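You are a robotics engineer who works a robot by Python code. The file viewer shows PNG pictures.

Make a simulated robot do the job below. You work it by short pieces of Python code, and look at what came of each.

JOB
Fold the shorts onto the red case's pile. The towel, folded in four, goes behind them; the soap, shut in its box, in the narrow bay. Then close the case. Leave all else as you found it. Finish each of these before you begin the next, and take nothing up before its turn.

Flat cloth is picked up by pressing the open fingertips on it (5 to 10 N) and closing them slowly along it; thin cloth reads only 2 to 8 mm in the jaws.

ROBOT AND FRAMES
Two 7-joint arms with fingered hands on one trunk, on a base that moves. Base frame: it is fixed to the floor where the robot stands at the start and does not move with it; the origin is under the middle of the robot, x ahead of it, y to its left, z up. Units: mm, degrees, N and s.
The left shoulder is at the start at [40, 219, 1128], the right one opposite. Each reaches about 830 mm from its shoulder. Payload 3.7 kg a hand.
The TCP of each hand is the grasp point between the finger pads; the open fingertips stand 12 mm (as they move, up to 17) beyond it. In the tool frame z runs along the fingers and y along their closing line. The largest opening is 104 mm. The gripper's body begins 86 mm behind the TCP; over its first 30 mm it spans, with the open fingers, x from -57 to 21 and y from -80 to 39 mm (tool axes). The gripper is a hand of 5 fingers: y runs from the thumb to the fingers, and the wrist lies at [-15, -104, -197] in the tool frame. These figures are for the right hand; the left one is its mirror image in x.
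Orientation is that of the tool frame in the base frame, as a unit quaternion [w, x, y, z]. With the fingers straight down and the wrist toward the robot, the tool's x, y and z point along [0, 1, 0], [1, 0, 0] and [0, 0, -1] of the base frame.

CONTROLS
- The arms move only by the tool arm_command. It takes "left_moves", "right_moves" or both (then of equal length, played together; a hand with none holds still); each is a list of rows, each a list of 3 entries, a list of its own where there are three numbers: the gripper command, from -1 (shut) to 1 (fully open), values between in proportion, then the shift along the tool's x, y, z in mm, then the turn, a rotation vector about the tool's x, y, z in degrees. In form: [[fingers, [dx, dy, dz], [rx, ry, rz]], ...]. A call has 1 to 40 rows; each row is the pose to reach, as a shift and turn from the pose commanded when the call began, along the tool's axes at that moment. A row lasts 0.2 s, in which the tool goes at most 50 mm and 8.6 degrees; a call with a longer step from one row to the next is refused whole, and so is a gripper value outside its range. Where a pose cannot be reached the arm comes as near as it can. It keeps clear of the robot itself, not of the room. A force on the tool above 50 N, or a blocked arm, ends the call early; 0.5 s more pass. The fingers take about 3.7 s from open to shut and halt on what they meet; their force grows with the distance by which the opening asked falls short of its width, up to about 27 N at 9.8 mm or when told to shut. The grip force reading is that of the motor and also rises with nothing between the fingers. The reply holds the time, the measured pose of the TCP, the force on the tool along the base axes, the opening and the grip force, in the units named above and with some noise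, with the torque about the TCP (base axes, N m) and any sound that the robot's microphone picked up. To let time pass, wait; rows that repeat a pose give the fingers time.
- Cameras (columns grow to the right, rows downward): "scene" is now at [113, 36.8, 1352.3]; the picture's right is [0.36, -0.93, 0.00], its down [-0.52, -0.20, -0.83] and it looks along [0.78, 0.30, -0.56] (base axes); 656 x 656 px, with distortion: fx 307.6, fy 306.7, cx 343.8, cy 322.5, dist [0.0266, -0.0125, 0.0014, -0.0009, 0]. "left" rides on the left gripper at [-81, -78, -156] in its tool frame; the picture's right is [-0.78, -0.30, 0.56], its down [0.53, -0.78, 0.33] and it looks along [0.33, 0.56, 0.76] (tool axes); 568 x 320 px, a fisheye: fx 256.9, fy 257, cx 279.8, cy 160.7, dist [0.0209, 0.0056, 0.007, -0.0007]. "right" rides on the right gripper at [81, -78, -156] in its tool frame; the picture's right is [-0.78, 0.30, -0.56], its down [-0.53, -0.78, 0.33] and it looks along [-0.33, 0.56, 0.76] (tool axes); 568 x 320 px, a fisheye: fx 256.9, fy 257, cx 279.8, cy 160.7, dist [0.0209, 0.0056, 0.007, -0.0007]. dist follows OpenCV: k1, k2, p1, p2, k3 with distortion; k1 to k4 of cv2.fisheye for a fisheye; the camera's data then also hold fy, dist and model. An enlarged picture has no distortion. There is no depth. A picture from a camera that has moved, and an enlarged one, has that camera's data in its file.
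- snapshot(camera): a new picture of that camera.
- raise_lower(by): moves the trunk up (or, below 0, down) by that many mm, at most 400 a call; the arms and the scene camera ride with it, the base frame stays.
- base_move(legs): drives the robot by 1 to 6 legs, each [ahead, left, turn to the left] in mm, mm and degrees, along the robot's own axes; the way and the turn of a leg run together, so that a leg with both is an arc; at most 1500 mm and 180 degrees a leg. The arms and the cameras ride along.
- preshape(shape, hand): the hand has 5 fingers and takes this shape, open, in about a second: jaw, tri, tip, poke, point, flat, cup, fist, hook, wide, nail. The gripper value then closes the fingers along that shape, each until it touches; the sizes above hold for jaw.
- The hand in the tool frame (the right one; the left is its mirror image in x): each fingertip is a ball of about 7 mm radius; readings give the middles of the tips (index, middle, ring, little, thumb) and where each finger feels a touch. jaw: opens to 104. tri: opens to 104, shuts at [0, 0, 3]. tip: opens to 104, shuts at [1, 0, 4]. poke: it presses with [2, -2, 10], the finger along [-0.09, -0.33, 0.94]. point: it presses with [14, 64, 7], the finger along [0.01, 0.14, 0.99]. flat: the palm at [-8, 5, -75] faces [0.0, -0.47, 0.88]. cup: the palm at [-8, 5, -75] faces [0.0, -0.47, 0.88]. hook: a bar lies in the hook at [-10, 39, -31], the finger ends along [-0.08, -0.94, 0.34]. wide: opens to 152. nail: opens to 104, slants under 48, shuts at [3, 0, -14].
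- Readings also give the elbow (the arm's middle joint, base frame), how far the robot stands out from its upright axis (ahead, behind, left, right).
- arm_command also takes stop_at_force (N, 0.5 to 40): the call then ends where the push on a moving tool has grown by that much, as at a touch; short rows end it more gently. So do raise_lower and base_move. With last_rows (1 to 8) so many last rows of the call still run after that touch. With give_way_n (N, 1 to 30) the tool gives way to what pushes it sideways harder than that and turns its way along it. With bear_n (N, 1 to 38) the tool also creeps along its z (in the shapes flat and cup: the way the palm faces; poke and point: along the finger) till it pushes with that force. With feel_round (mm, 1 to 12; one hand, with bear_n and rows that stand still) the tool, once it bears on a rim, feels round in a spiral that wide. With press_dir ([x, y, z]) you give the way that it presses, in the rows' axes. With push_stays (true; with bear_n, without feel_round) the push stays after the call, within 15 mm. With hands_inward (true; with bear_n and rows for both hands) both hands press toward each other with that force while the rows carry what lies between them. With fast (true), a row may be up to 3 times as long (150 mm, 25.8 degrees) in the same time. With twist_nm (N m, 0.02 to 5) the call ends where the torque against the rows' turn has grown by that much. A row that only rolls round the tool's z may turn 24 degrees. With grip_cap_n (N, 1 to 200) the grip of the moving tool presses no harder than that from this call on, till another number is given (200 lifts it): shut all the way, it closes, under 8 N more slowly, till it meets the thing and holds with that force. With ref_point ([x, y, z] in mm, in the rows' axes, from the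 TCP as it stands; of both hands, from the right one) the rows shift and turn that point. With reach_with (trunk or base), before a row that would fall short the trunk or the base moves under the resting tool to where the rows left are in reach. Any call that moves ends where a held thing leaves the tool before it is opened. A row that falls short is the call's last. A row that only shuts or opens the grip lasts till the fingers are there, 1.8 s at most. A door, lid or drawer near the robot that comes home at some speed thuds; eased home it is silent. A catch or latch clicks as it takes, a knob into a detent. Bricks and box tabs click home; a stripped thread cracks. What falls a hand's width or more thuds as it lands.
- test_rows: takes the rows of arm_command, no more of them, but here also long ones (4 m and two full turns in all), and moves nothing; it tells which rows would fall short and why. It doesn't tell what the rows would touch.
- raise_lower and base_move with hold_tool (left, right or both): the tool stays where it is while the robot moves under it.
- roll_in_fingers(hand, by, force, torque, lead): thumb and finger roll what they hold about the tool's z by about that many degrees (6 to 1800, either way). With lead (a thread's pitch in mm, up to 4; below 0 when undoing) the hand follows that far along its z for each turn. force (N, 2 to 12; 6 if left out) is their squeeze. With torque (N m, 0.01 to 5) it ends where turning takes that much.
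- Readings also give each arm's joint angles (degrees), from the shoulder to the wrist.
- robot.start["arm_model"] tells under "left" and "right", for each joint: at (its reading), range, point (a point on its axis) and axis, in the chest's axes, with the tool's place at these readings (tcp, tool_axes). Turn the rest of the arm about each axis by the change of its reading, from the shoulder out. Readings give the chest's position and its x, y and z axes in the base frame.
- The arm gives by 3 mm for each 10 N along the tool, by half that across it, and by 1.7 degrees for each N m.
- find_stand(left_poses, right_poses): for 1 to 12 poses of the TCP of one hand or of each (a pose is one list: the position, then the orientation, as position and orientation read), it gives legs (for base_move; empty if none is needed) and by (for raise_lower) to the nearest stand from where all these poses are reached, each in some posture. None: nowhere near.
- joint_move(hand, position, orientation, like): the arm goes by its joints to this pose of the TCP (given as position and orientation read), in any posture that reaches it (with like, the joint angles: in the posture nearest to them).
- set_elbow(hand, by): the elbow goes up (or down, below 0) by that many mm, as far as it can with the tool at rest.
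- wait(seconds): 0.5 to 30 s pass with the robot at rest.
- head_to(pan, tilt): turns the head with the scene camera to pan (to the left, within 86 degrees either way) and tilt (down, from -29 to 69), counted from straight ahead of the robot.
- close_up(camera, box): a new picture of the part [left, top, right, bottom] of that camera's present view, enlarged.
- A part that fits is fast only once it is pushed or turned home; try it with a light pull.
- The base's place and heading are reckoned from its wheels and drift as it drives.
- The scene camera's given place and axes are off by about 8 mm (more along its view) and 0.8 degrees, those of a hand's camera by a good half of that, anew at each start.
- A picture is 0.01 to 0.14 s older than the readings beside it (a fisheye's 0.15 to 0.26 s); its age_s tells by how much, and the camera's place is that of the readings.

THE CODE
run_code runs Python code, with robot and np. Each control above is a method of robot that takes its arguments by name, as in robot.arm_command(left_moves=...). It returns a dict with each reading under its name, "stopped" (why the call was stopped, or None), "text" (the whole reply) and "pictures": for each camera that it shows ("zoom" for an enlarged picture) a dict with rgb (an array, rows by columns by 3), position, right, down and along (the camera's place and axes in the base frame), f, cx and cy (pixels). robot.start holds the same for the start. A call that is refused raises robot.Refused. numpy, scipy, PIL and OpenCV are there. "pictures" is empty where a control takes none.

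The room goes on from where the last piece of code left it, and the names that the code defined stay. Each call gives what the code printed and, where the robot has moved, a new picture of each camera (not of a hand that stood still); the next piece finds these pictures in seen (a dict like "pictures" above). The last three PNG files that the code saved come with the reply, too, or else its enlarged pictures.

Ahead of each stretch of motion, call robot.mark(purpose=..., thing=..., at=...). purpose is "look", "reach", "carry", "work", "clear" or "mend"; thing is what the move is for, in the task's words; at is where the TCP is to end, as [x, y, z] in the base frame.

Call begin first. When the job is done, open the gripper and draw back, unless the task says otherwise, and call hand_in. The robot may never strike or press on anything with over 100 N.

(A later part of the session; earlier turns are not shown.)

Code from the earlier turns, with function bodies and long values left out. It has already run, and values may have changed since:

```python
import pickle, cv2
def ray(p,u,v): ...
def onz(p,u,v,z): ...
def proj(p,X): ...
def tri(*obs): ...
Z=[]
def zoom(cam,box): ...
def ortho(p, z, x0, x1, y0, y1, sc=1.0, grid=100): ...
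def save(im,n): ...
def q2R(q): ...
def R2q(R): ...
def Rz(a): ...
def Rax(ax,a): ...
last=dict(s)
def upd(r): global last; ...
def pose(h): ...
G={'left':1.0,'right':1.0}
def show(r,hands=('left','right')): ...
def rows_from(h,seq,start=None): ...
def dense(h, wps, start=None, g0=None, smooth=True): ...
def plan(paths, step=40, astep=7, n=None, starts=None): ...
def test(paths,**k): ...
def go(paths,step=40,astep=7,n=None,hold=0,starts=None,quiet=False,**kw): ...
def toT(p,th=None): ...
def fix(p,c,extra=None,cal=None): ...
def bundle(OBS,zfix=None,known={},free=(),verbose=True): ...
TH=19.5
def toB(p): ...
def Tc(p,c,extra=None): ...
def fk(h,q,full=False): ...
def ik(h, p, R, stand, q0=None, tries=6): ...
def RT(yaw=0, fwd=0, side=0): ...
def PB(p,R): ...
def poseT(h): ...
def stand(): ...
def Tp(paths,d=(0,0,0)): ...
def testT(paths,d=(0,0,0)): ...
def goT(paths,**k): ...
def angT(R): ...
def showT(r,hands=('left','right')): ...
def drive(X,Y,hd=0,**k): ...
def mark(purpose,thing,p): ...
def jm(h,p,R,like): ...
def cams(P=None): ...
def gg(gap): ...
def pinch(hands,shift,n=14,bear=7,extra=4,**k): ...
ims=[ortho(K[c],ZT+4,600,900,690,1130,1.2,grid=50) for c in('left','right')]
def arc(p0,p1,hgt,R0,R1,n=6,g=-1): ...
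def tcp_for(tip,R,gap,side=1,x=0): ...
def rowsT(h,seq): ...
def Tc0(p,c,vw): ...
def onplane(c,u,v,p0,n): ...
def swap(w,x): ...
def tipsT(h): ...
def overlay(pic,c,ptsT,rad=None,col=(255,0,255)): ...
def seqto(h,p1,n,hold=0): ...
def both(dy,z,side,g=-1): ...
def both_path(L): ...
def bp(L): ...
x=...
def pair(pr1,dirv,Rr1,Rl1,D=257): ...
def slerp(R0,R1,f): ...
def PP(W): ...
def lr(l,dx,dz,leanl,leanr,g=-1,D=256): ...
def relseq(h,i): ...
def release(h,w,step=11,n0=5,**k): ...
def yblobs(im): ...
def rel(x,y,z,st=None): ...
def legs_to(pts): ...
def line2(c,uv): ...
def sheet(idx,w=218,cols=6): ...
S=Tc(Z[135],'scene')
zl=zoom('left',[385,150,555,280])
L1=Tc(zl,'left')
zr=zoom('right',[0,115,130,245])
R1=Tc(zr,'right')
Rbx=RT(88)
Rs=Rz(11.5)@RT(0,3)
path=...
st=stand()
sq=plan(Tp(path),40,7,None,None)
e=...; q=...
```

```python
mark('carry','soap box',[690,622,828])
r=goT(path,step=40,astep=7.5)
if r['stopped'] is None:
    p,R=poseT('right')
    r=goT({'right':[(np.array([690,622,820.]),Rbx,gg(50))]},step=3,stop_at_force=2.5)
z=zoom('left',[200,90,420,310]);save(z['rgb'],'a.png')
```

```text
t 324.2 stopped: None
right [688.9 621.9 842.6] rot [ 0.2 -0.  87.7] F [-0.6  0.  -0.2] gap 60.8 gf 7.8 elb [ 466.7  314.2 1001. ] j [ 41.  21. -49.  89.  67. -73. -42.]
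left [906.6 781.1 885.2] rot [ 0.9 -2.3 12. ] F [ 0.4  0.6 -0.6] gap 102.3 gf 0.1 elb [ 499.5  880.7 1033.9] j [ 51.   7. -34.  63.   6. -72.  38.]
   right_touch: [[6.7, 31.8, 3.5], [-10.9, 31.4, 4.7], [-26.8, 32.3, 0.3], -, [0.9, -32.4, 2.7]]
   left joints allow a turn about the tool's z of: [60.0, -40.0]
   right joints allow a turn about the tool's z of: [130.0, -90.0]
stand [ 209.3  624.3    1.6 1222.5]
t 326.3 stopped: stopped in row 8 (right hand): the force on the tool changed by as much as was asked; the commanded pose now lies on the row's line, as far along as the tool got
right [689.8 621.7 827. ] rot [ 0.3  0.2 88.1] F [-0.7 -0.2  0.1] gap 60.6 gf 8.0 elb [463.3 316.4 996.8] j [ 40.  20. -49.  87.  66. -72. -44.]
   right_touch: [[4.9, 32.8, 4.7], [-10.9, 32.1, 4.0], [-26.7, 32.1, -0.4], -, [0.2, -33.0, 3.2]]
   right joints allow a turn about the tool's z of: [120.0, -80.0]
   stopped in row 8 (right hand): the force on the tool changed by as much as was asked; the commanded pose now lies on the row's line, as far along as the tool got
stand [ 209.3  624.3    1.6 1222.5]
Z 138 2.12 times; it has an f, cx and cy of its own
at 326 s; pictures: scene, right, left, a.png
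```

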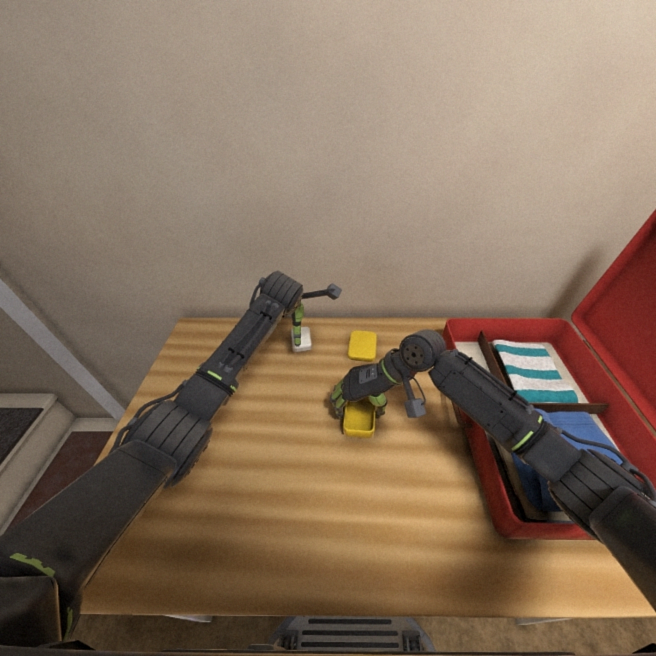

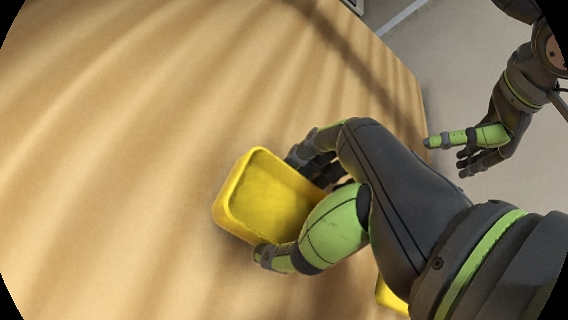

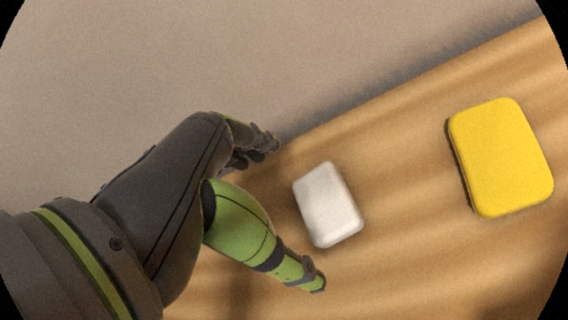

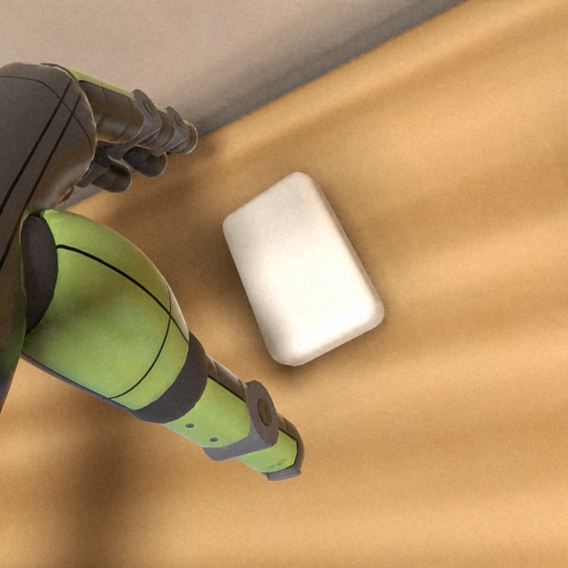

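```python
from scipy.optimize import least_squares
def rbox(L,W,H,rv,rt,rb=None,n=7):
    rb=rt if rb is None else rb
    P=[]
    prof=[(rt*(1-np.cos(a)),H-rt+rt*np.sin(a)) for a in np.linspace(0,np.pi/2,5)]+[(rb*(1-np.cos(a)),rb-rb*np.sin(a)) for a in np.linspace(0,np.pi/2,5)]
    for ins,z in prof:
        r=max(rv-ins,0);hx=L/2-ins-r;hy=W/2-ins-r
        for k,(sx,sy) in enumerate([(1,1),(-1,1),(-1,-1),(1,-1)]):
            for a in np.linspace(k*np.pi/2,(k+1)*np.pi/2,n): P.append([sx*hx+r*np.cos(a),sy*hy+r*np.sin(a),z])
    return np.array(P)
DIRS=np.stack([np.cos(np.linspace(0,2*np.pi,48,endpoint=False)),np.sin(np.linspace(0,2*np.pi,48,endpoint=False))],1)
def blob(mask,seed):
    m=cv2.morphologyEx(mask.astype(np.uint8),cv2.MORPH_OPEN,np.ones((5,5),np.uint8))
    n,lab=cv2.connectedComponents(m);k=lab[int(seed[1]),int(seed[0])]
    return (lab==k)&(k>0)
def mwhite(c,P,th=0.33):
    hsv=cv2.cvtColor(cv2.GaussianBlur(c['rgb'],(3,3),0),cv2.COLOR_RGB2HSV).astype(float)
    return blob((hsv[...,1]/255<th)&(hsv[...,2]>120),proj(c,np.array([P]))[0])
def myel(c,P):
    a=cv2.GaussianBlur(c['rgb'],(3,3),0).astype(float)+1
    q=(a[...,1]-a[...,2])/(a[...,0]+a[...,1]+a[...,2]);u,v=proj(c,np.array([P]))[0].astype(int)
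    q0=np.median(q[v-5:v+5,u-5:u+5]);qb=np.median(q)
    return blob(q>(q0+qb)/2,(u,v))
def supp(m):
    v,u=np.nonzero(m);return (np.stack([u,v],1)@DIRS.T).max(0)+0.5
def drawfit(c,m,P):
    im=c['rgb'].copy();cs,_=cv2.findContours(m.astype(np.uint8),cv2.RETR_EXTERNAL,cv2.CHAIN_APPROX_NONE);cv2.drawContours(im,cs,-1,(0,0,255),1)
    if P is not None:
        h=cv2.convexHull(proj(c,P).astype(np.float32));cv2.polylines(im,[(h*8).astype(np.int32)],True,(255,0,0),1,cv2.LINE_AA,3)
    return im
def fitbox(obs,x0,free):
    # x: cx,cy,z0,yaw,L,W,H,rv,rt,rb
    x0=np.array(x0,float);S_=[supp(m) for c,m in obs]
    def pts(x): return rbox(*x[4:])@Rz(x[3]).T+x[:3]
    def f(v):
        x=x0.copy();x[free]=v;P=pts(x);out=[]
        for (c,m),s in zip(obs,S_):
            d=np.linalg.norm(x[:3]-c['position']);out.append(((proj(c,P)@DIRS.T).max(0)-s)*d/c['f'])
        return np.concatenate(out)
    so=least_squares(f,x0[free],loss='soft_l1',f_scale=0.5);x=x0.copy();x[free]=so.x
    return x.round(1),round(float(np.sqrt(np.mean(so.fun**2))),2),pts(x)
L2=Tc(Z[138],'left')
obs=[(c,mwhite(c,[915,777,825])) for c in (L2,L1,R1,S)]
ims=[]
for o in obs:
    x,e,P=fitbox([o],[915,777,802,11,78,50,25,8,6,6],[0,1,3,4,5,6]);print(x,e);ims.append(cv2.resize(drawfit(*o,P),(400,400)))
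x,e,P=fitbox(obs[:2],[915,777,802,11,78,50,25,8,6,6],[0,1,2,3,4,5,6,7,8]);print(x,e)
save(np.hstack(ims),'a.png')
zl=zoom('left',[430,85,568,230]);L3=Tc(zl,'left')
obs2=[(c,myel(c,[903,608,815])) for c in (L3,L1,R1,S)];ims=[]
for o in obs2:
    x,e,P=fitbox([o],[903,608,802,-4,97,71,15,14,4,0.1],[0,1,3,4,5,6]);print(x,e);ims.append(cv2.resize(drawfit(*o,P),(400,400)))
save(np.hstack(ims),'b.png')
```

```text
Traceback (most recent call last):
  File "code142", line 43, in <module>
    obs=[(c,mwhite(c,[915,777,825])) for c in (L2,L1,R1,S)]
            ~~~~~~^^^^^^^^^^^^^^^^^
  File "code142", line 18, in mwhite
    return blob((hsv[...,1]/255<th)&(hsv[...,2]>120),proj(c,np.array([P]))[0])
  File "code142", line 14, in blob
    n,lab=cv2.connectedComponents(m);k=lab[int(seed[1]),int(seed[0])]
                                               ~~~~^^^
IndexError: invalid index to scalar variable.
at 326 s; pictures: none, as the robot has not moved
```

```python
def mwhite(c,P,th=0.33):
    hsv=cv2.cvtColor(cv2.GaussianBlur(c['rgb'],(3,3),0),cv2.COLOR_RGB2HSV).astype(float)
    return blob((hsv[...,1]/255<th)&(hsv[...,2]>120),np.ravel(proj(c,np.array([P],float))))
def myel(c,P):
    a=cv2.GaussianBlur(c['rgb'],(3,3),0).astype(float)+1
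    q=(a[...,1]-a[...,2])/(a[...,0]+a[...,1]+a[...,2]);u,v=np.ravel(proj(c,np.array([P],float))).astype(int)
    q0=np.median(q[v-5:v+5,u-5:u+5]);qb=np.median(q)
    return blob(q>(q0+qb)/2,(u,v))
obs=[(c,mwhite(c,[915,777,825])) for c in (L2,L1,R1,S)]
ims=[]
for o in obs:
    x,e,P=fitbox([o],[915,777,802,11,78,50,25,8,6,6],[0,1,3,4,5,6]);print(x,e);ims.append(cv2.resize(drawfit(*o,P),(400,400)))
x,e,P=fitbox(obs[:2],[915,777,802,11,78,50,25,8,6,6],[0,1,2,3,4,5,6,7,8]);print(x,e)
save(np.hstack(ims),'a.png')
zl=zoom('left',[430,85,568,230]);L3=Tc(zl,'left')
obs2=[(c,myel(c,[903,608,815])) for c in (L3,L1,R1,S)];ims=[]
for o in obs2:
    x,e,P=fitbox([o],[903,608,802,-4,97,71,15,14,4,0.1],[0,1,3,4,5,6]);print(x,e);ims.append(cv2.resize(drawfit(*o,P),(400,400)))
save(np.hstack(ims),'b.png')
```

```text
[924.8 776.7 802.   12.8  77.1  50.5  21.7   8.    6.    6. ] 0.21
[929.3 779.6 802.   13.1  76.6  51.2  23.2   8.    6.    6. ] 0.38
[934.2 791.8 802.   13.2  80.1  53.8  22.6   8.    6.    6. ] 0.42
[916.9 774.2 802.   12.1  68.8  51.3  29.8   8.    6.    6. ] 0.14
[925.9 778.5 806.3  13.   80.1  53.3  31.1  10.8  27.5   6. ] 1.63
Z 139 1.72 times; it has an f, cx and cy of its own
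[911.4 608.2 802.   -5.1  99.   73.   11.8  14.    4.    0.1] 0.39
[912.4 610.4 802.   -4.1  96.2  72.8  16.8  14.    4.    0.1] 0.68
[912.9 614.8 802.   -5.2  96.9  74.1  17.8  14.    4.    0.1] 0.58
[910.7 606.8 802.   -5.1 107.6  73.9   4.1  14.    4.    0.1] 0.47
at 326 s; pictures: a.png, b.png
```

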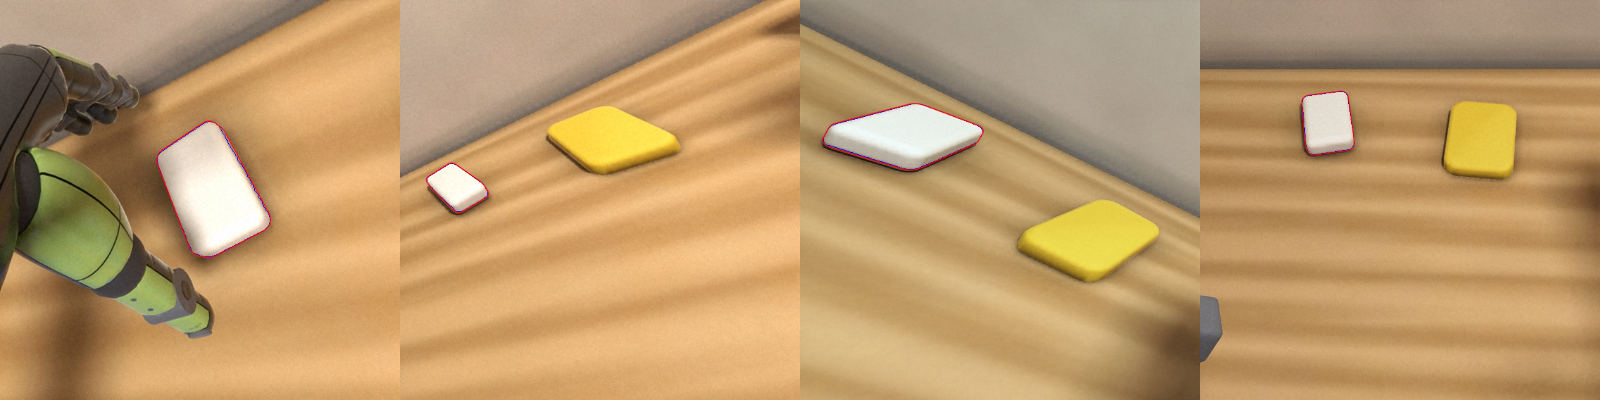

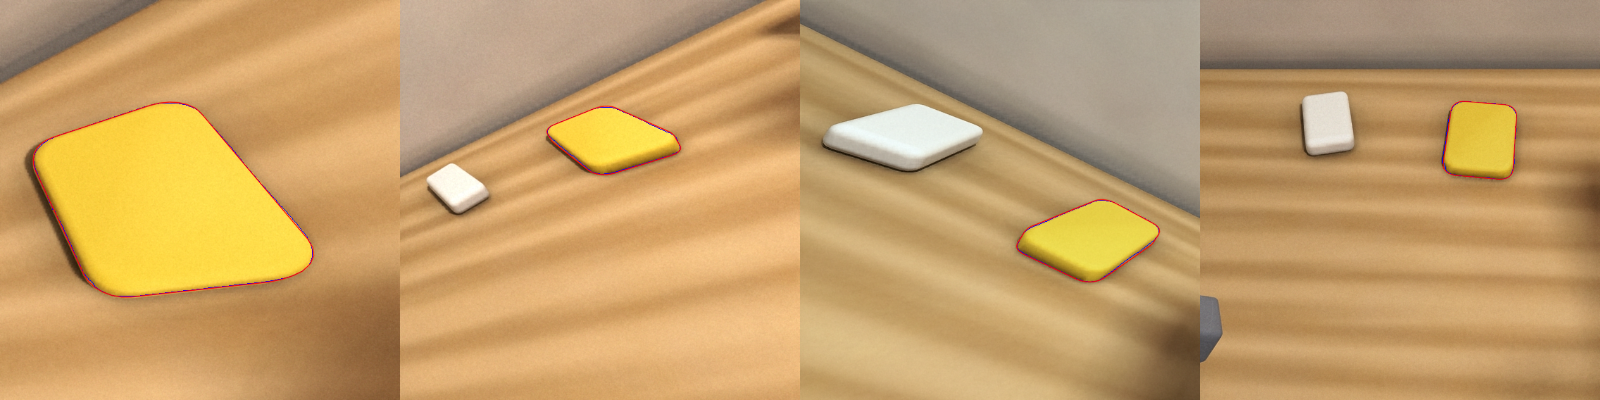

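```python
pr,Rr=poseT('right')
Rs=Rz(12.8)@RT(0,2);ps=np.array([922,776.5,821.])
path={'right':[(pr,Rr,gg(80))],'left':[(np.array([920,777,850.]),Rs,1),(ps,Rs,1)]}
t=testT({'left':path['left']})
if 'every row' in t['text']:
    mark('reach','soap',ps)
    pl,Rl=poseT('left')
    sl=[(pl+(np.array([919,777.5,858.])-pl)*0.5,Rs,1),(np.array([919,777.5,858.]),Rs,1),(np.array([922,776.5,842.]),Rs,1),(ps+[0,0,9],Rs,1),(ps,Rs,1)]
    r=upd(robot.arm_command(left_moves=rowsT('left',sl),right_moves=rowsT('right',[(pr,Rr,gg(80))]*5)));G['left']=1;G['right']=gg(80);showT(r)
    z=zoom('left',[200,90,420,310]);save(z['rgb'],'a.png')
```

```text
every row is in reach
t 328.8 stopped: None
left [924.3 773.  826.3] rot [ 0.4 -1.6 12.9] F [-0.   0.5 -0.6] gap 102.3 gf 0.2 elb [ 508.1  853.3 1043. ] j [ 53.   2. -34.  45.   4. -59.  39.]
right [690.5 621.5 825.5] rot [ 0.3  0.2 88.1] F [-0.6 -0.3  0.2] gap 81.2 gf 0.1 elb [463.3 316.4 996.8] j [ 40.  20. -49.  86.  66. -72. -45.]
   left joints allow a turn about the tool's z of: [30.0, -10.0]
   right joints allow a turn about the tool's z of: [120.0, -80.0]
stand [ 209.3  624.3    1.6 1222.5]
Z 140 2.12 times; it has an f, cx and cy of its own
at 329 s; pictures: scene, right, left, a.png
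```

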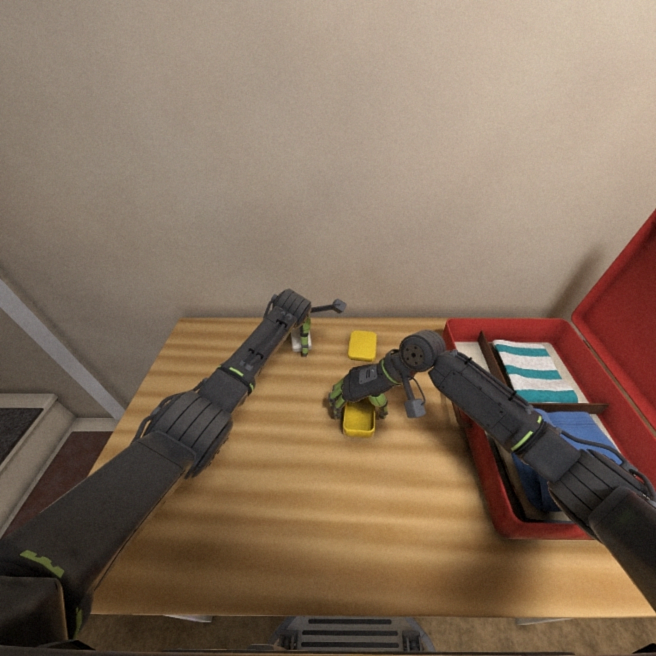

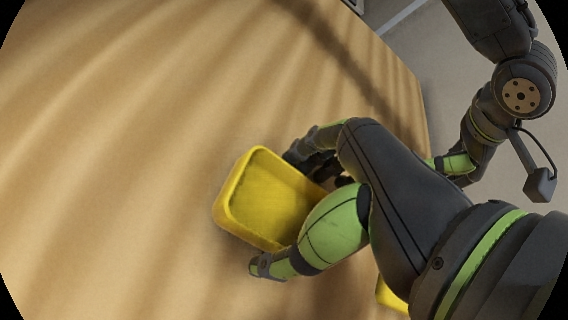

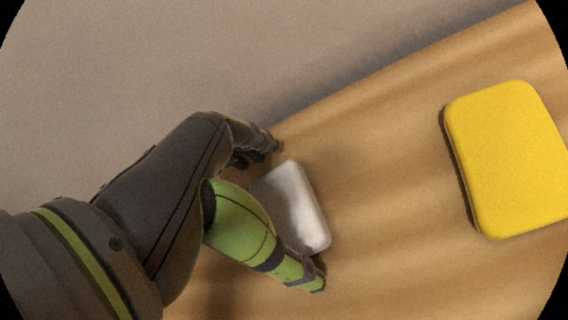

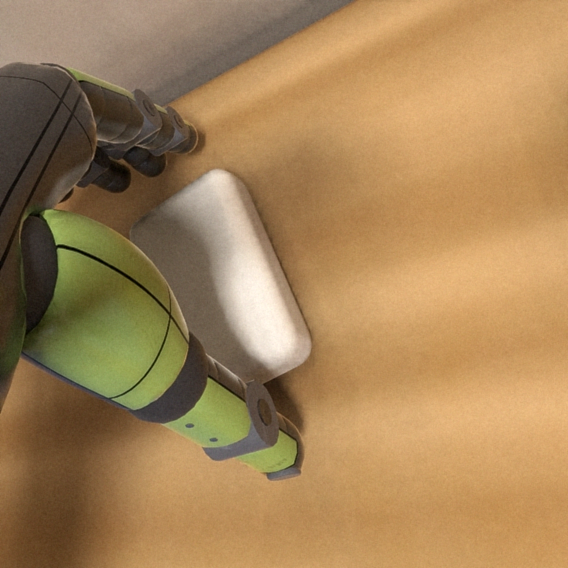

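```python
pl,Rl=poseT('left');pr,Rr=poseT('right')
ps=np.array([922,776.,820.5])
sq=plan(Tp({'right':[(pr+[0,0,55],Rr,gg(80)),(np.array([730,540,950.]),Rz(50)@RT(0,5),gg(90)),(np.array([790,440,985.]),Rz(0)@RT(0,10),1)]}),35,7.5,None,None)['right']
n=len(sq);print(n)
sl=[(pl+(ps-pl)*0.6,Rl,gg(94)),(ps,Rl,gg(88))]+[(ps,Rl,gg(62))]*(n-2)
t=robot.test_rows(left_moves=rowsT('left',sl),right_moves=rows_from('right',sq));print(t['text'][:200])
if 'every row' in t['text']:
    mark('reach','soap',ps)
    r=upd(robot.arm_command(left_moves=rowsT('left',sl),right_moves=rows_from('right',sq),grip_cap_n=8));G['left']=gg(62);G['right']=1;showT(r)
    z=zoom('left',[200,90,420,310]);save(z['rgb'],'a.png')
```

```text
16
every row is in reach
left fingertips at the last pose, as now bent (base frame): [[663.0, 1064.0, 819.0], [654.0, 1079.0, 818.0], [645.0, 1094.0, 821.0], [634.0, 1105.0, 841.0], [559.0, 1007.0, 815.0
t 332.9 stopped: None
left [923.3 775.6 821.9] rot [ 0.3 -1.9 12.9] F [-0.1  0.5 -0.4] gap 77.5 gf 8.5 elb [ 509.   864.7 1046. ] j [ 54.   5. -41.  45.   8. -58.  43.]
right [788.8 440.5 986.1] rot [ -0.3 -10.3   0.1] F [-0.4 -0.4  0.4] gap 101.8 gf 0.0 elb [ 442.   253.9 1014. ] j [ 38.  32. -30. 114.  20. -88.  37.]
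   left_touch: [[-5.7, 37.8, 3.5], [11.2, 38.8, 3.9], [28.0, 39.2, 0.8], -, [-0.8, -38.8, 4.1]]
   left joints allow a turn about the tool's z of: [30.0, -10.0]
   right joints allow a turn about the tool's z of: [80.0, -200.0]
stand [ 209.3  624.3    1.6 1223.2]
Z 141 2.12 times; it has an f, cx and cy of its own
at 333 s; pictures: scene, right, left, a.png
```

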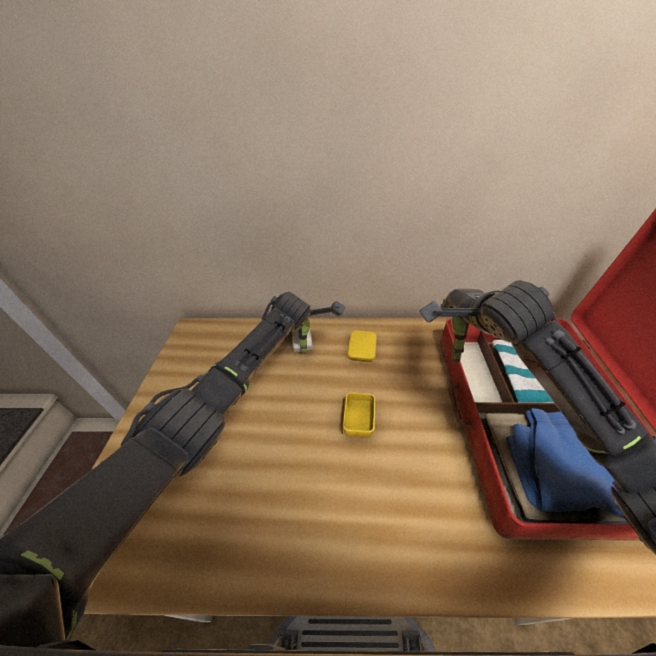

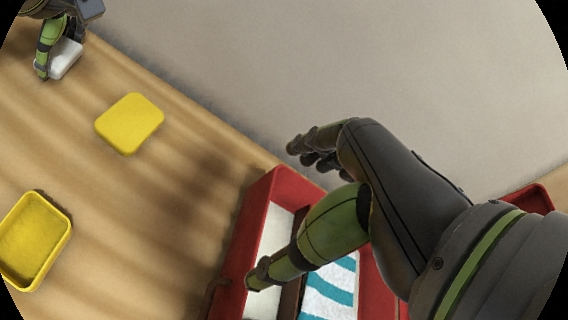

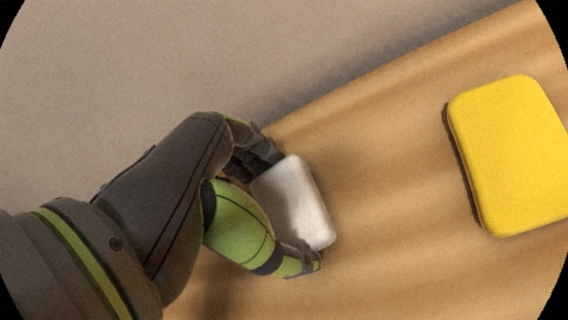

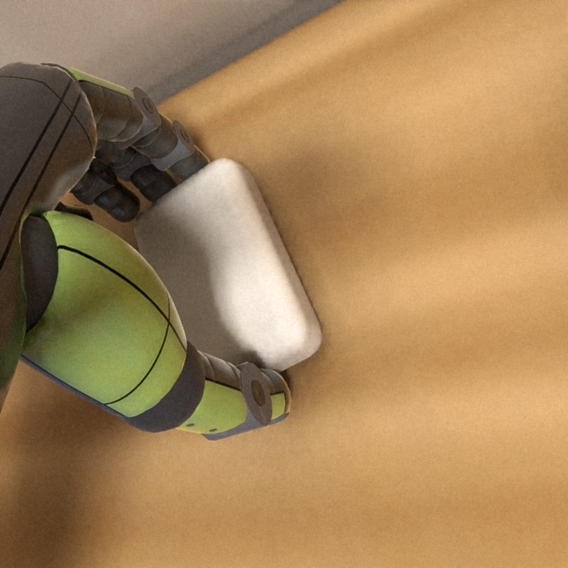

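```python
zs=zoom('scene',[320,375,400,455]);S2=Tc(zs,'scene');zr=zoom('right',[0,170,110,310]);R2=Tc(zr,'right')
save(np.hstack([ortho(c,832,630,760,560,690,4,20) for c in (S2,R2)]),'a.png')
L4=Tc(Z[141],'left')
save(np.hstack([ortho(c,823,860,990,715,845,4,20) for c in (L2,Tc(Z[140],'left'),L4)]),'b.png')
print(tipsT('left'))
```

```text
Z 142 8.21 times; it has an f, cx and cy of its own
Z 143 1.05 times; it has an f, cx and cy of its own
[[967.6 780.1 819.5]
 [963.9 796.8 819.3]
 [960.2 813.2 823.4]
 [953.  826.  836.5]
 [878.8 763.8 815.9]]
at 333 s; pictures: a.png, b.png
```

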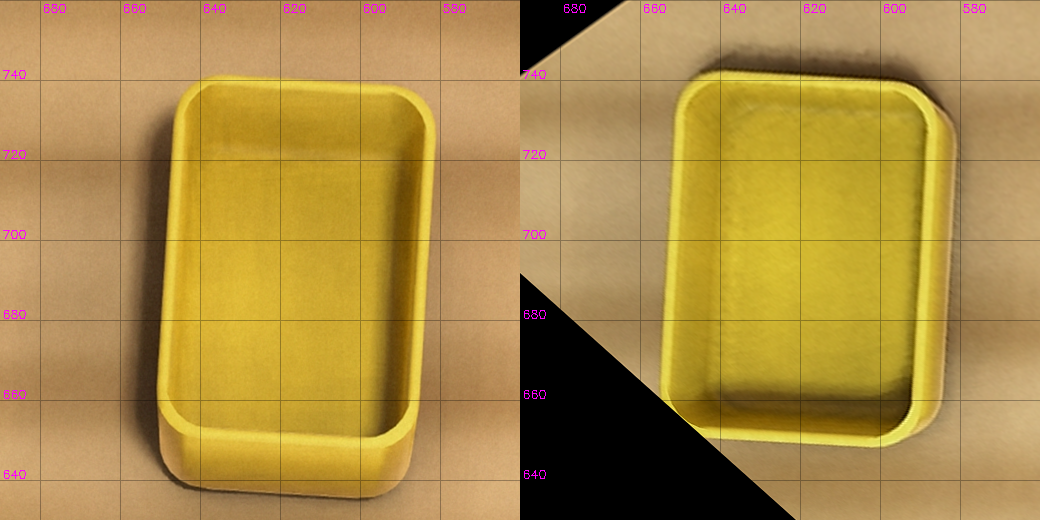

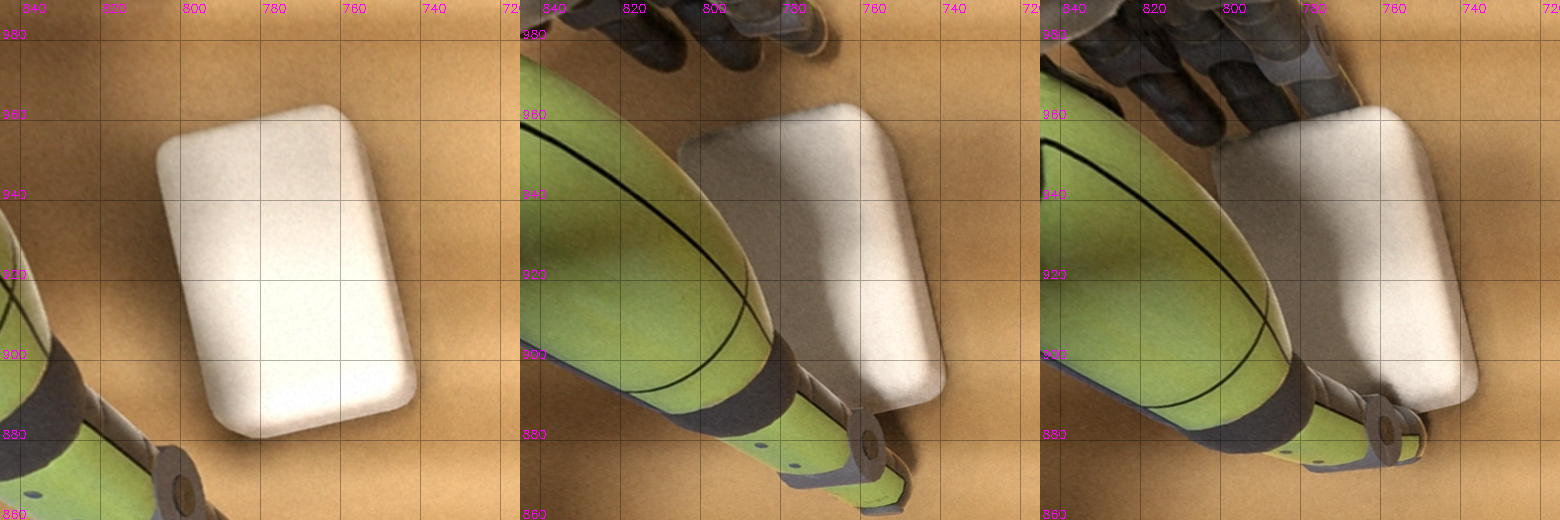

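```python
pl,Rl=poseT('left');g=gg(62)
Rs2=Rz(-2.8)@RT(0,2)
path={'left':[(pl+[-5,0,40],Rl,g),(np.array([830,715,900.]),Rz(6)@RT(0,2),g),(np.array([720,634,890.]),Rs2,g),(np.array([695,619,860.]),Rs2,g)]}
t=testT(path)
if 'every row' in t['text']:
    mark('carry','soap',[695,619,845])
    r=goT(path,step=30,hold=1)
    z=zoom('left',[200,90,420,310]);save(z['rgb'],'a.png')
    z=zoom('right',[0,170,110,310]);save(z['rgb'],'b.png')
    z=zoom('scene',[320,365,400,445]);save(z['rgb'],'c.png')
```

```text
every row is in reach
t 336.7 stopped: None
left [691.5 619.9 856.3] rot [-0.5 -2.5 -2.8] F [ 0.2  0.5 -1.3] gap 73.9 gf 7.7 elb [414.9 881.1 954. ] j [ 31.   9. -55. 105.  -2. -89.  52.]
   left_touch: [[-5.6, 38.1, 3.7], [11.0, 37.9, 3.7], [28.0, 38.7, 0.5], -, [-0.8, -40.0, 3.6]]
   left joints allow a turn about the tool's z of: [170.0, -50.0]
stand [ 209.3  624.3    1.6 1222.5]
Z 144 2.12 times; it has an f, cx and cy of its own
Z 145 1.05 times; it has an f, cx and cy of its own
Z 146 8.21 times; it has an f, cx and cy of its own
at 337 s; pictures: scene, left, a.png, b.png, c.png
```

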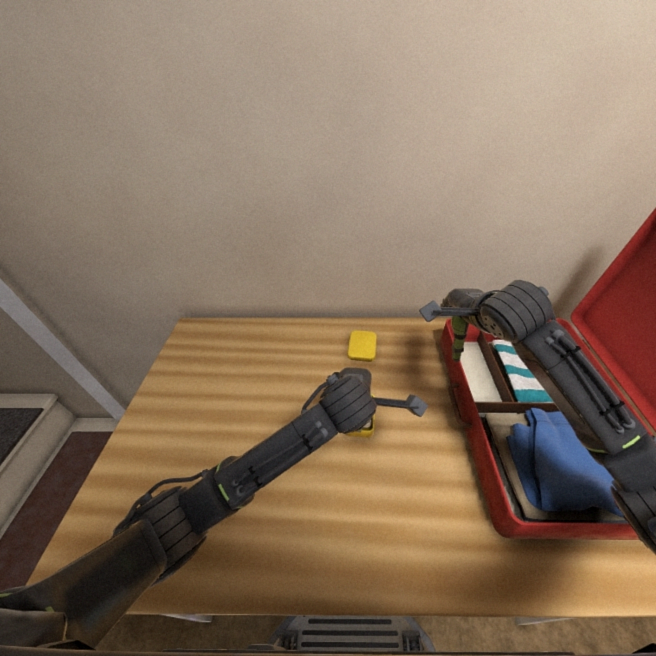

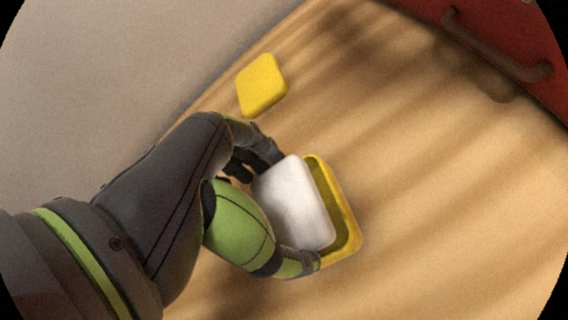

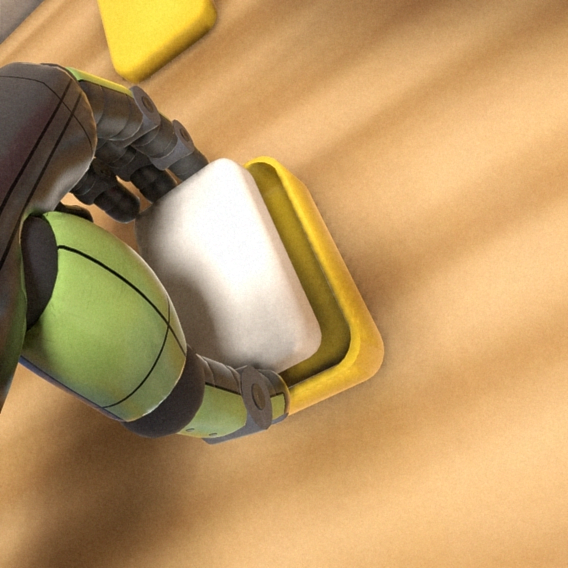

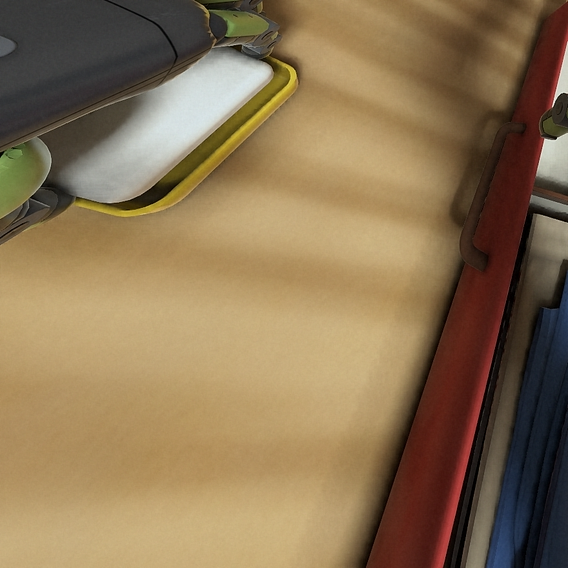

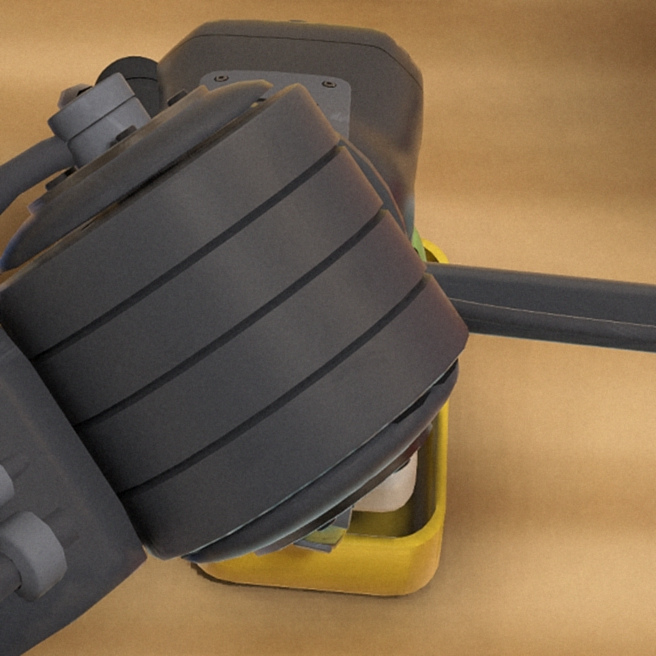

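```python
L5=Tc(Z[144],'left');R3=Tc(Z[145],'right');S3=Tc(Z[146],'scene')
top=np.hstack([ortho(c,832,635,755,565,675,4,20) for c in (L5,R3,S3)])
bot=np.hstack([ortho(c,841,635,755,565,675,4,20) for c in (L5,R3,S3)])
save(np.vstack([top,bot]),'a.png')
print(L5['position'],R3['position'],S3['position'])
```

```text
[ 604.9  544.2 1008.8] [ 681.2  523.3 1127.6] [ 348.3  634.3 1430.7]
at 337 s; pictures: a.png
```

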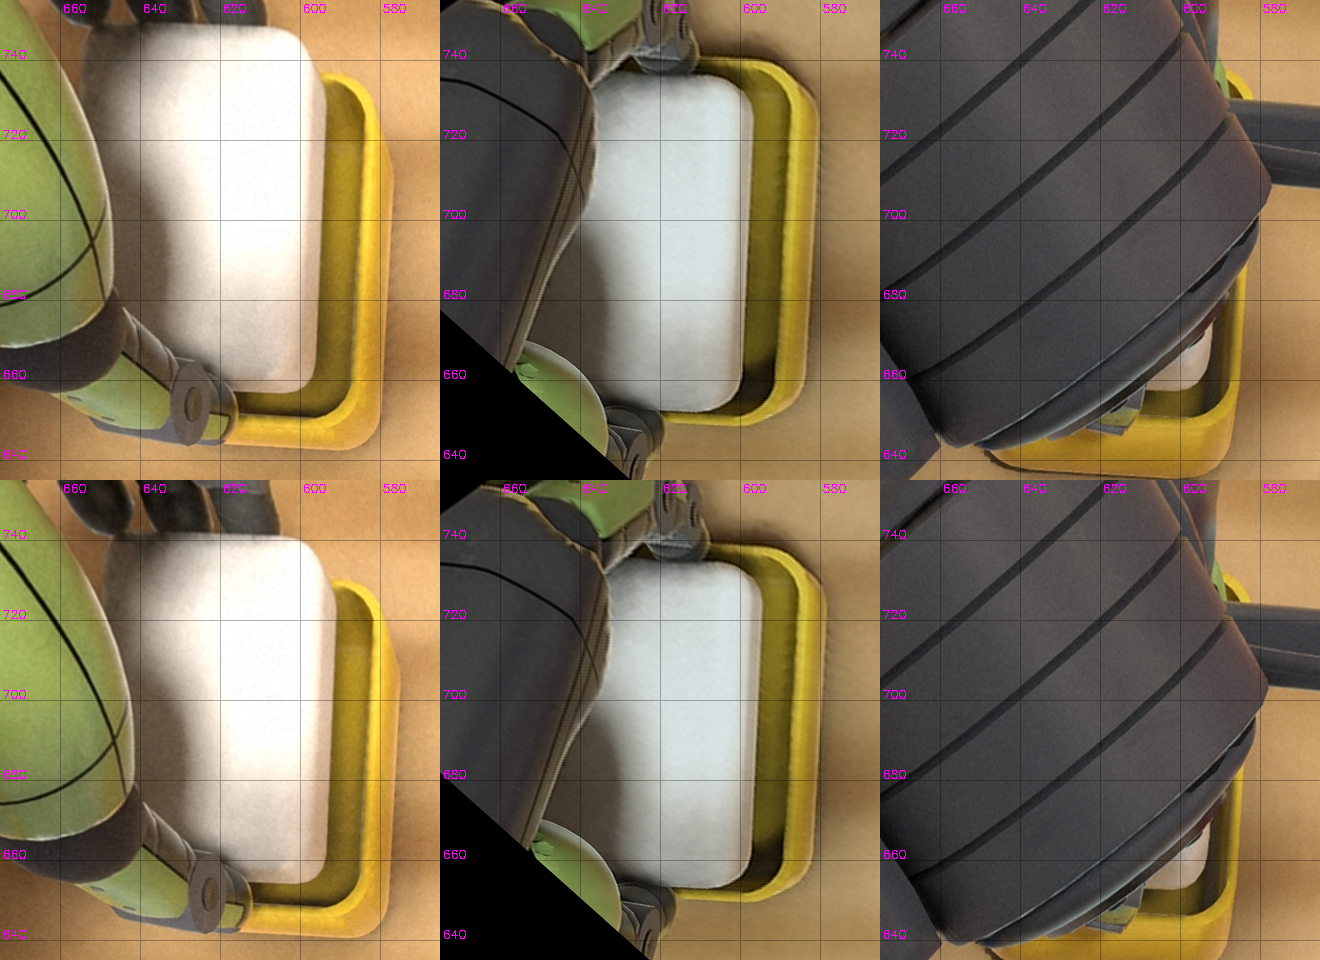

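```python
pl,Rl=poseT('left')
mark('carry','soap',[693,618,844])
r=goT({'left':[(pl+[0,-1.5,-6],Rl,g),(pl+[0,-1.5,-21],Rl,g)]},step=3,stop_at_force=2)
z=zoom('left',[200,90,420,310]);save(z['rgb'],'a.png');L5=Tc(z,'left')
z=zoom('right',[0,170,110,310]);R3=Tc(z,'right')
save(np.hstack([ortho(c,832,635,755,565,675,4,20) for c in (L5,R3)]),'b.png')
```

```text
t 338.6 stopped: stopped in row 7 (left hand): the force on the tool changed by as much as was asked; the commanded pose now lies on the row's line, as far along as the tool got
left [692.  618.4 845.6] rot [-0.4 -2.4 -2.9] F [ 0.2  0.8 -1.4] gap 76.2 gf 7.7 elb [411.5 880.3 952. ] j [ 30.   8. -55. 103.  -2. -88.  53.]
   left_touch: [[-5.7, 38.8, 4.1], [9.3, 37.9, 4.2], [27.1, 38.9, 0.6], -, [0.0, -40.1, 4.6]]
   left joints allow a turn about the tool's z of: [160.0, -50.0]
   stopped in row 7 (left hand): the force on the tool changed by as much as was asked; the commanded pose now lies on the row's line, as far along as the tool got
stand [ 209.3  624.3    1.6 1222.5]
Z 147 2.12 times; it has an f, cx and cy of its own
Z 148 1.05 times; it has an f, cx and cy of its own
at 339 s; pictures: scene, left, a.png, b.png
```

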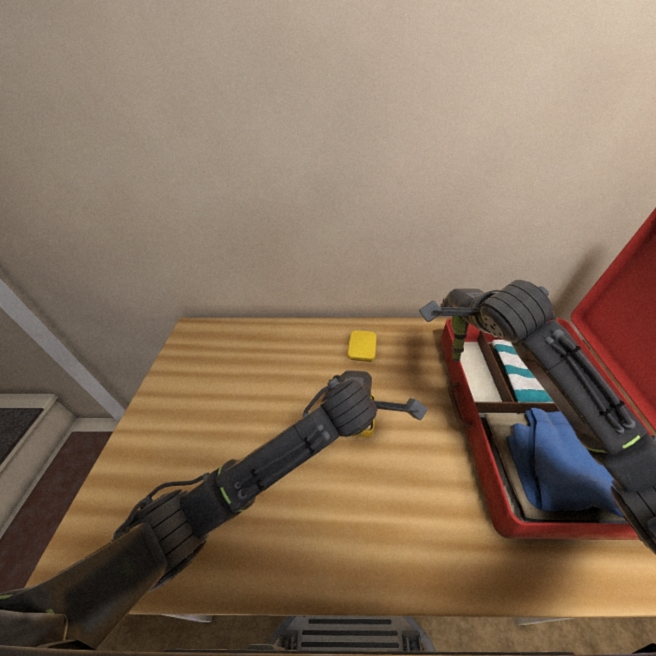

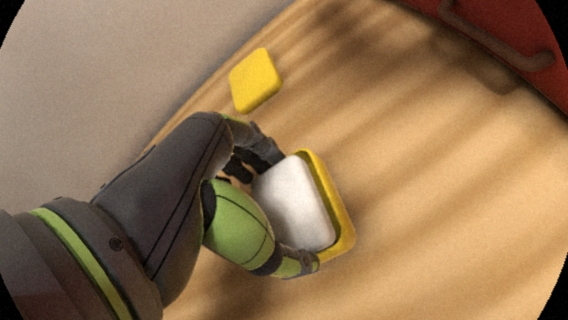

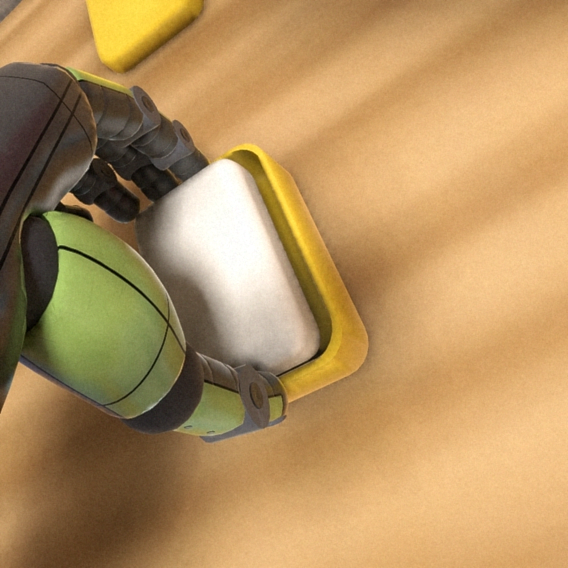

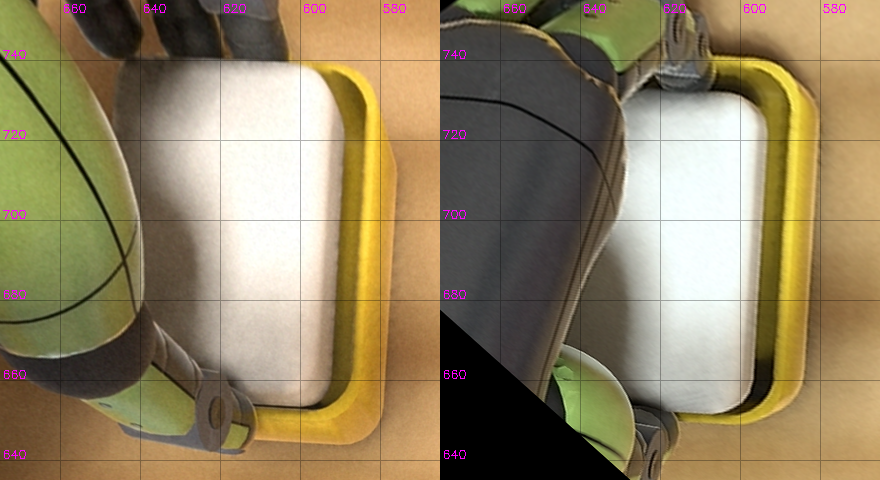

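```python
pl,Rl=poseT('left')
mark('clear','soap',[650,830,1000])
sq=[(pl+[1.5,0,0.5],Rl,g)]+[(pl+[1.5,0,0.5],Rl,gg(90))]*4
sq2=plan(Tp({'left':[(pl+[1.5,0,45],Rl,gg(90)),(np.array([660,720,950.]),RT(-2,8),gg(90)),(np.array([640,830,985.]),RT(-5,15),gg(90))]}),35,7,None,None)['left']
r=upd(robot.arm_command(left_moves=rowsT('left',sq)+rows_from('left',sq2)));G['left']=gg(90);showT(r,('left',))
z=zoom('scene',[320,375,400,455]);save(z['rgb'],'a.png');S4=Tc(z,'scene')
z=zoom('right',[0,170,110,310]);R4=Tc(z,'right')
save(np.hstack([ortho(c,832,630,760,560,690,4,20) for c in (S4,R4)]),'b.png')
for lean in (0,2,4):
    t=testT({'right':[(np.array([890,600,900.]),Rz(-5)@RT(0,lean),1),(np.array([909,608,813.]),Rz(-5)@RT(0,lean),1)]})
```

```text
t 342.8 stopped: None
left [640.6 830.7 985.7] rot [  0.9 -15.2  -5.1] F [ 0.2  0.9 -0.7] gap 90.6 gf 0.1 elb [ 324.5 1072.2 1013.1] j [ 18.  47. -27. 144.  18. -86.  45.]
   left joints allow a turn about the tool's z of: [250.0, -40.0]
stand [ 209.3  624.3    1.6 1223.3]
Z 149 8.21 times; it has an f, cx and cy of its own
Z 150 1.05 times; it has an f, cx and cy of its own
right hand would fall short: row 2 (row 2: the arm is stretched; short by 8.0 mm and 0.0 degrees; the last pose is in reach with the trunk moved by -50.0 mm; with reach_with the robot looks for a place from which the rows are in reach)
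every row is in reach
every row is in reach
at 343 s; pictures: scene, left, a.png, b.png
```

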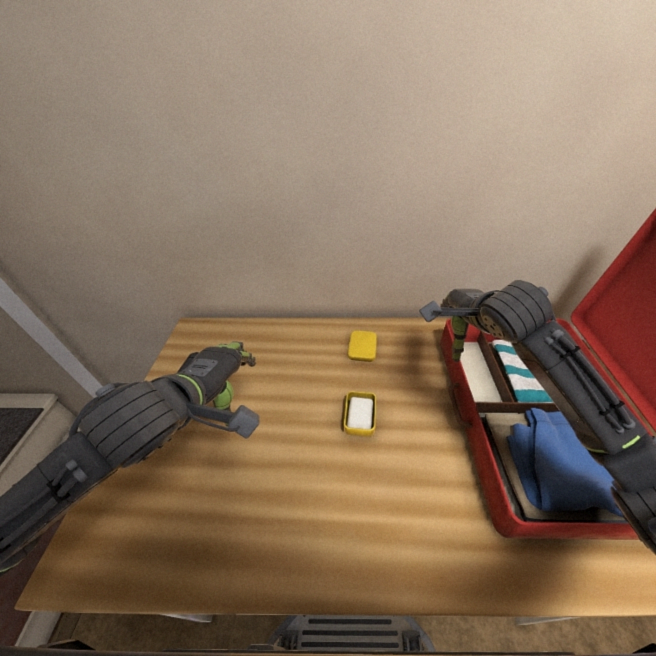

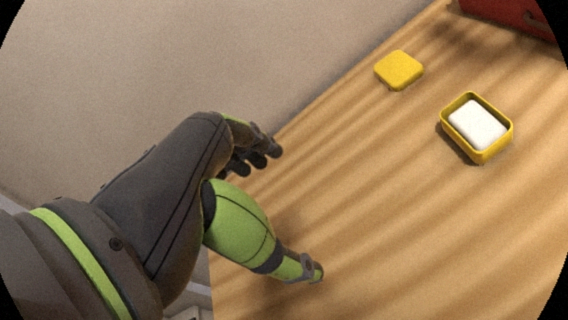

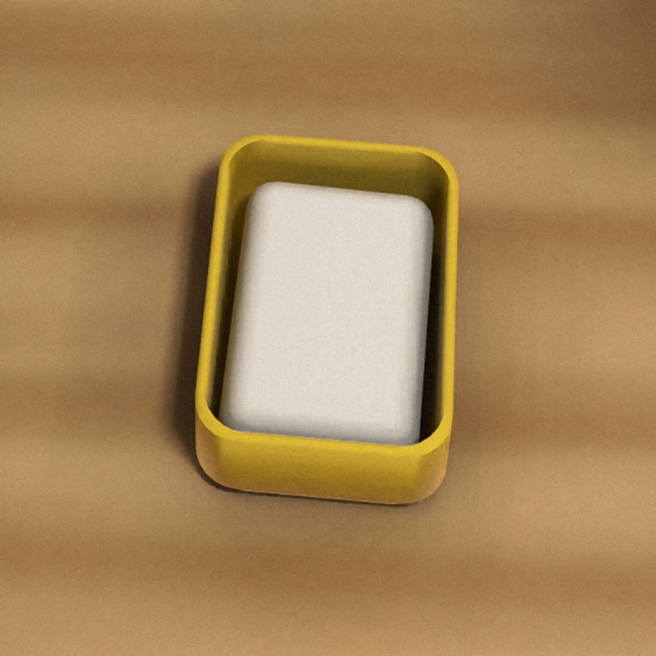

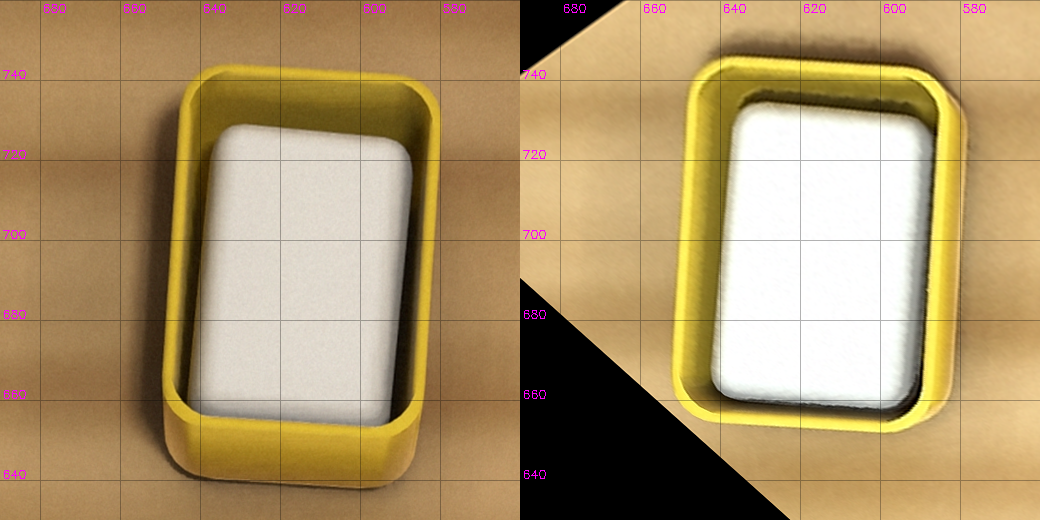

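```python
Rl_=Rz(-5)@RT(0,2.5)
path={'right':[(np.array([860,560,930.]),Rz(-4)@RT(0,5),1),(np.array([902,607,875.]),Rl_,1),(np.array([906,610,855.]),Rl_,1)]}
t=testT(path)
if 'every row' in t['text']:
    mark('reach','soap box lid',[909,612,815])
    r=goT(path,step=32,hold=1)
    z=zoom('right',[150,90,370,310]);save(z['rgb'],'a.png');R5=Tc(z,'right')
    z=zoom('left',[360,30,440,110]);save(z['rgb'],'b.png');L6=Tc(z,'left')
    save(np.hstack([ortho(R5,816,840,980,550,670,4,20),ortho(L6,816,840,980,550,670,4,20)]),'c.png')
    print(tipsT('right'))
```

```text
every row is in reach
t 345.5 stopped: None
right [905.2 608.7 853.8] rot [-0.7 -2.  -5.3] F [-0.5 -0.3  0.2] gap 101.8 gf 0.1 elb [ 528.3  431.3 1058.1] j [ 57.  -0. -51.  50.  11. -65.  50.]
   right joints allow a turn about the tool's z of: [20.0, -40.0]
stand [ 209.3  624.3    1.6 1222.5]
Z 151 2.14 times; it has an f, cx and cy of its own
Z 152 4.83 times; it has an f, cx and cy of its own
[[964.  610.5 853.7]
 [963.1 593.  852.5]
 [962.7 576.  856.9]
 [954.4 562.4 872.9]
 [846.1 613.4 849.8]]
at 345 s; pictures: scene, right, a.png, b.png, c.png
```

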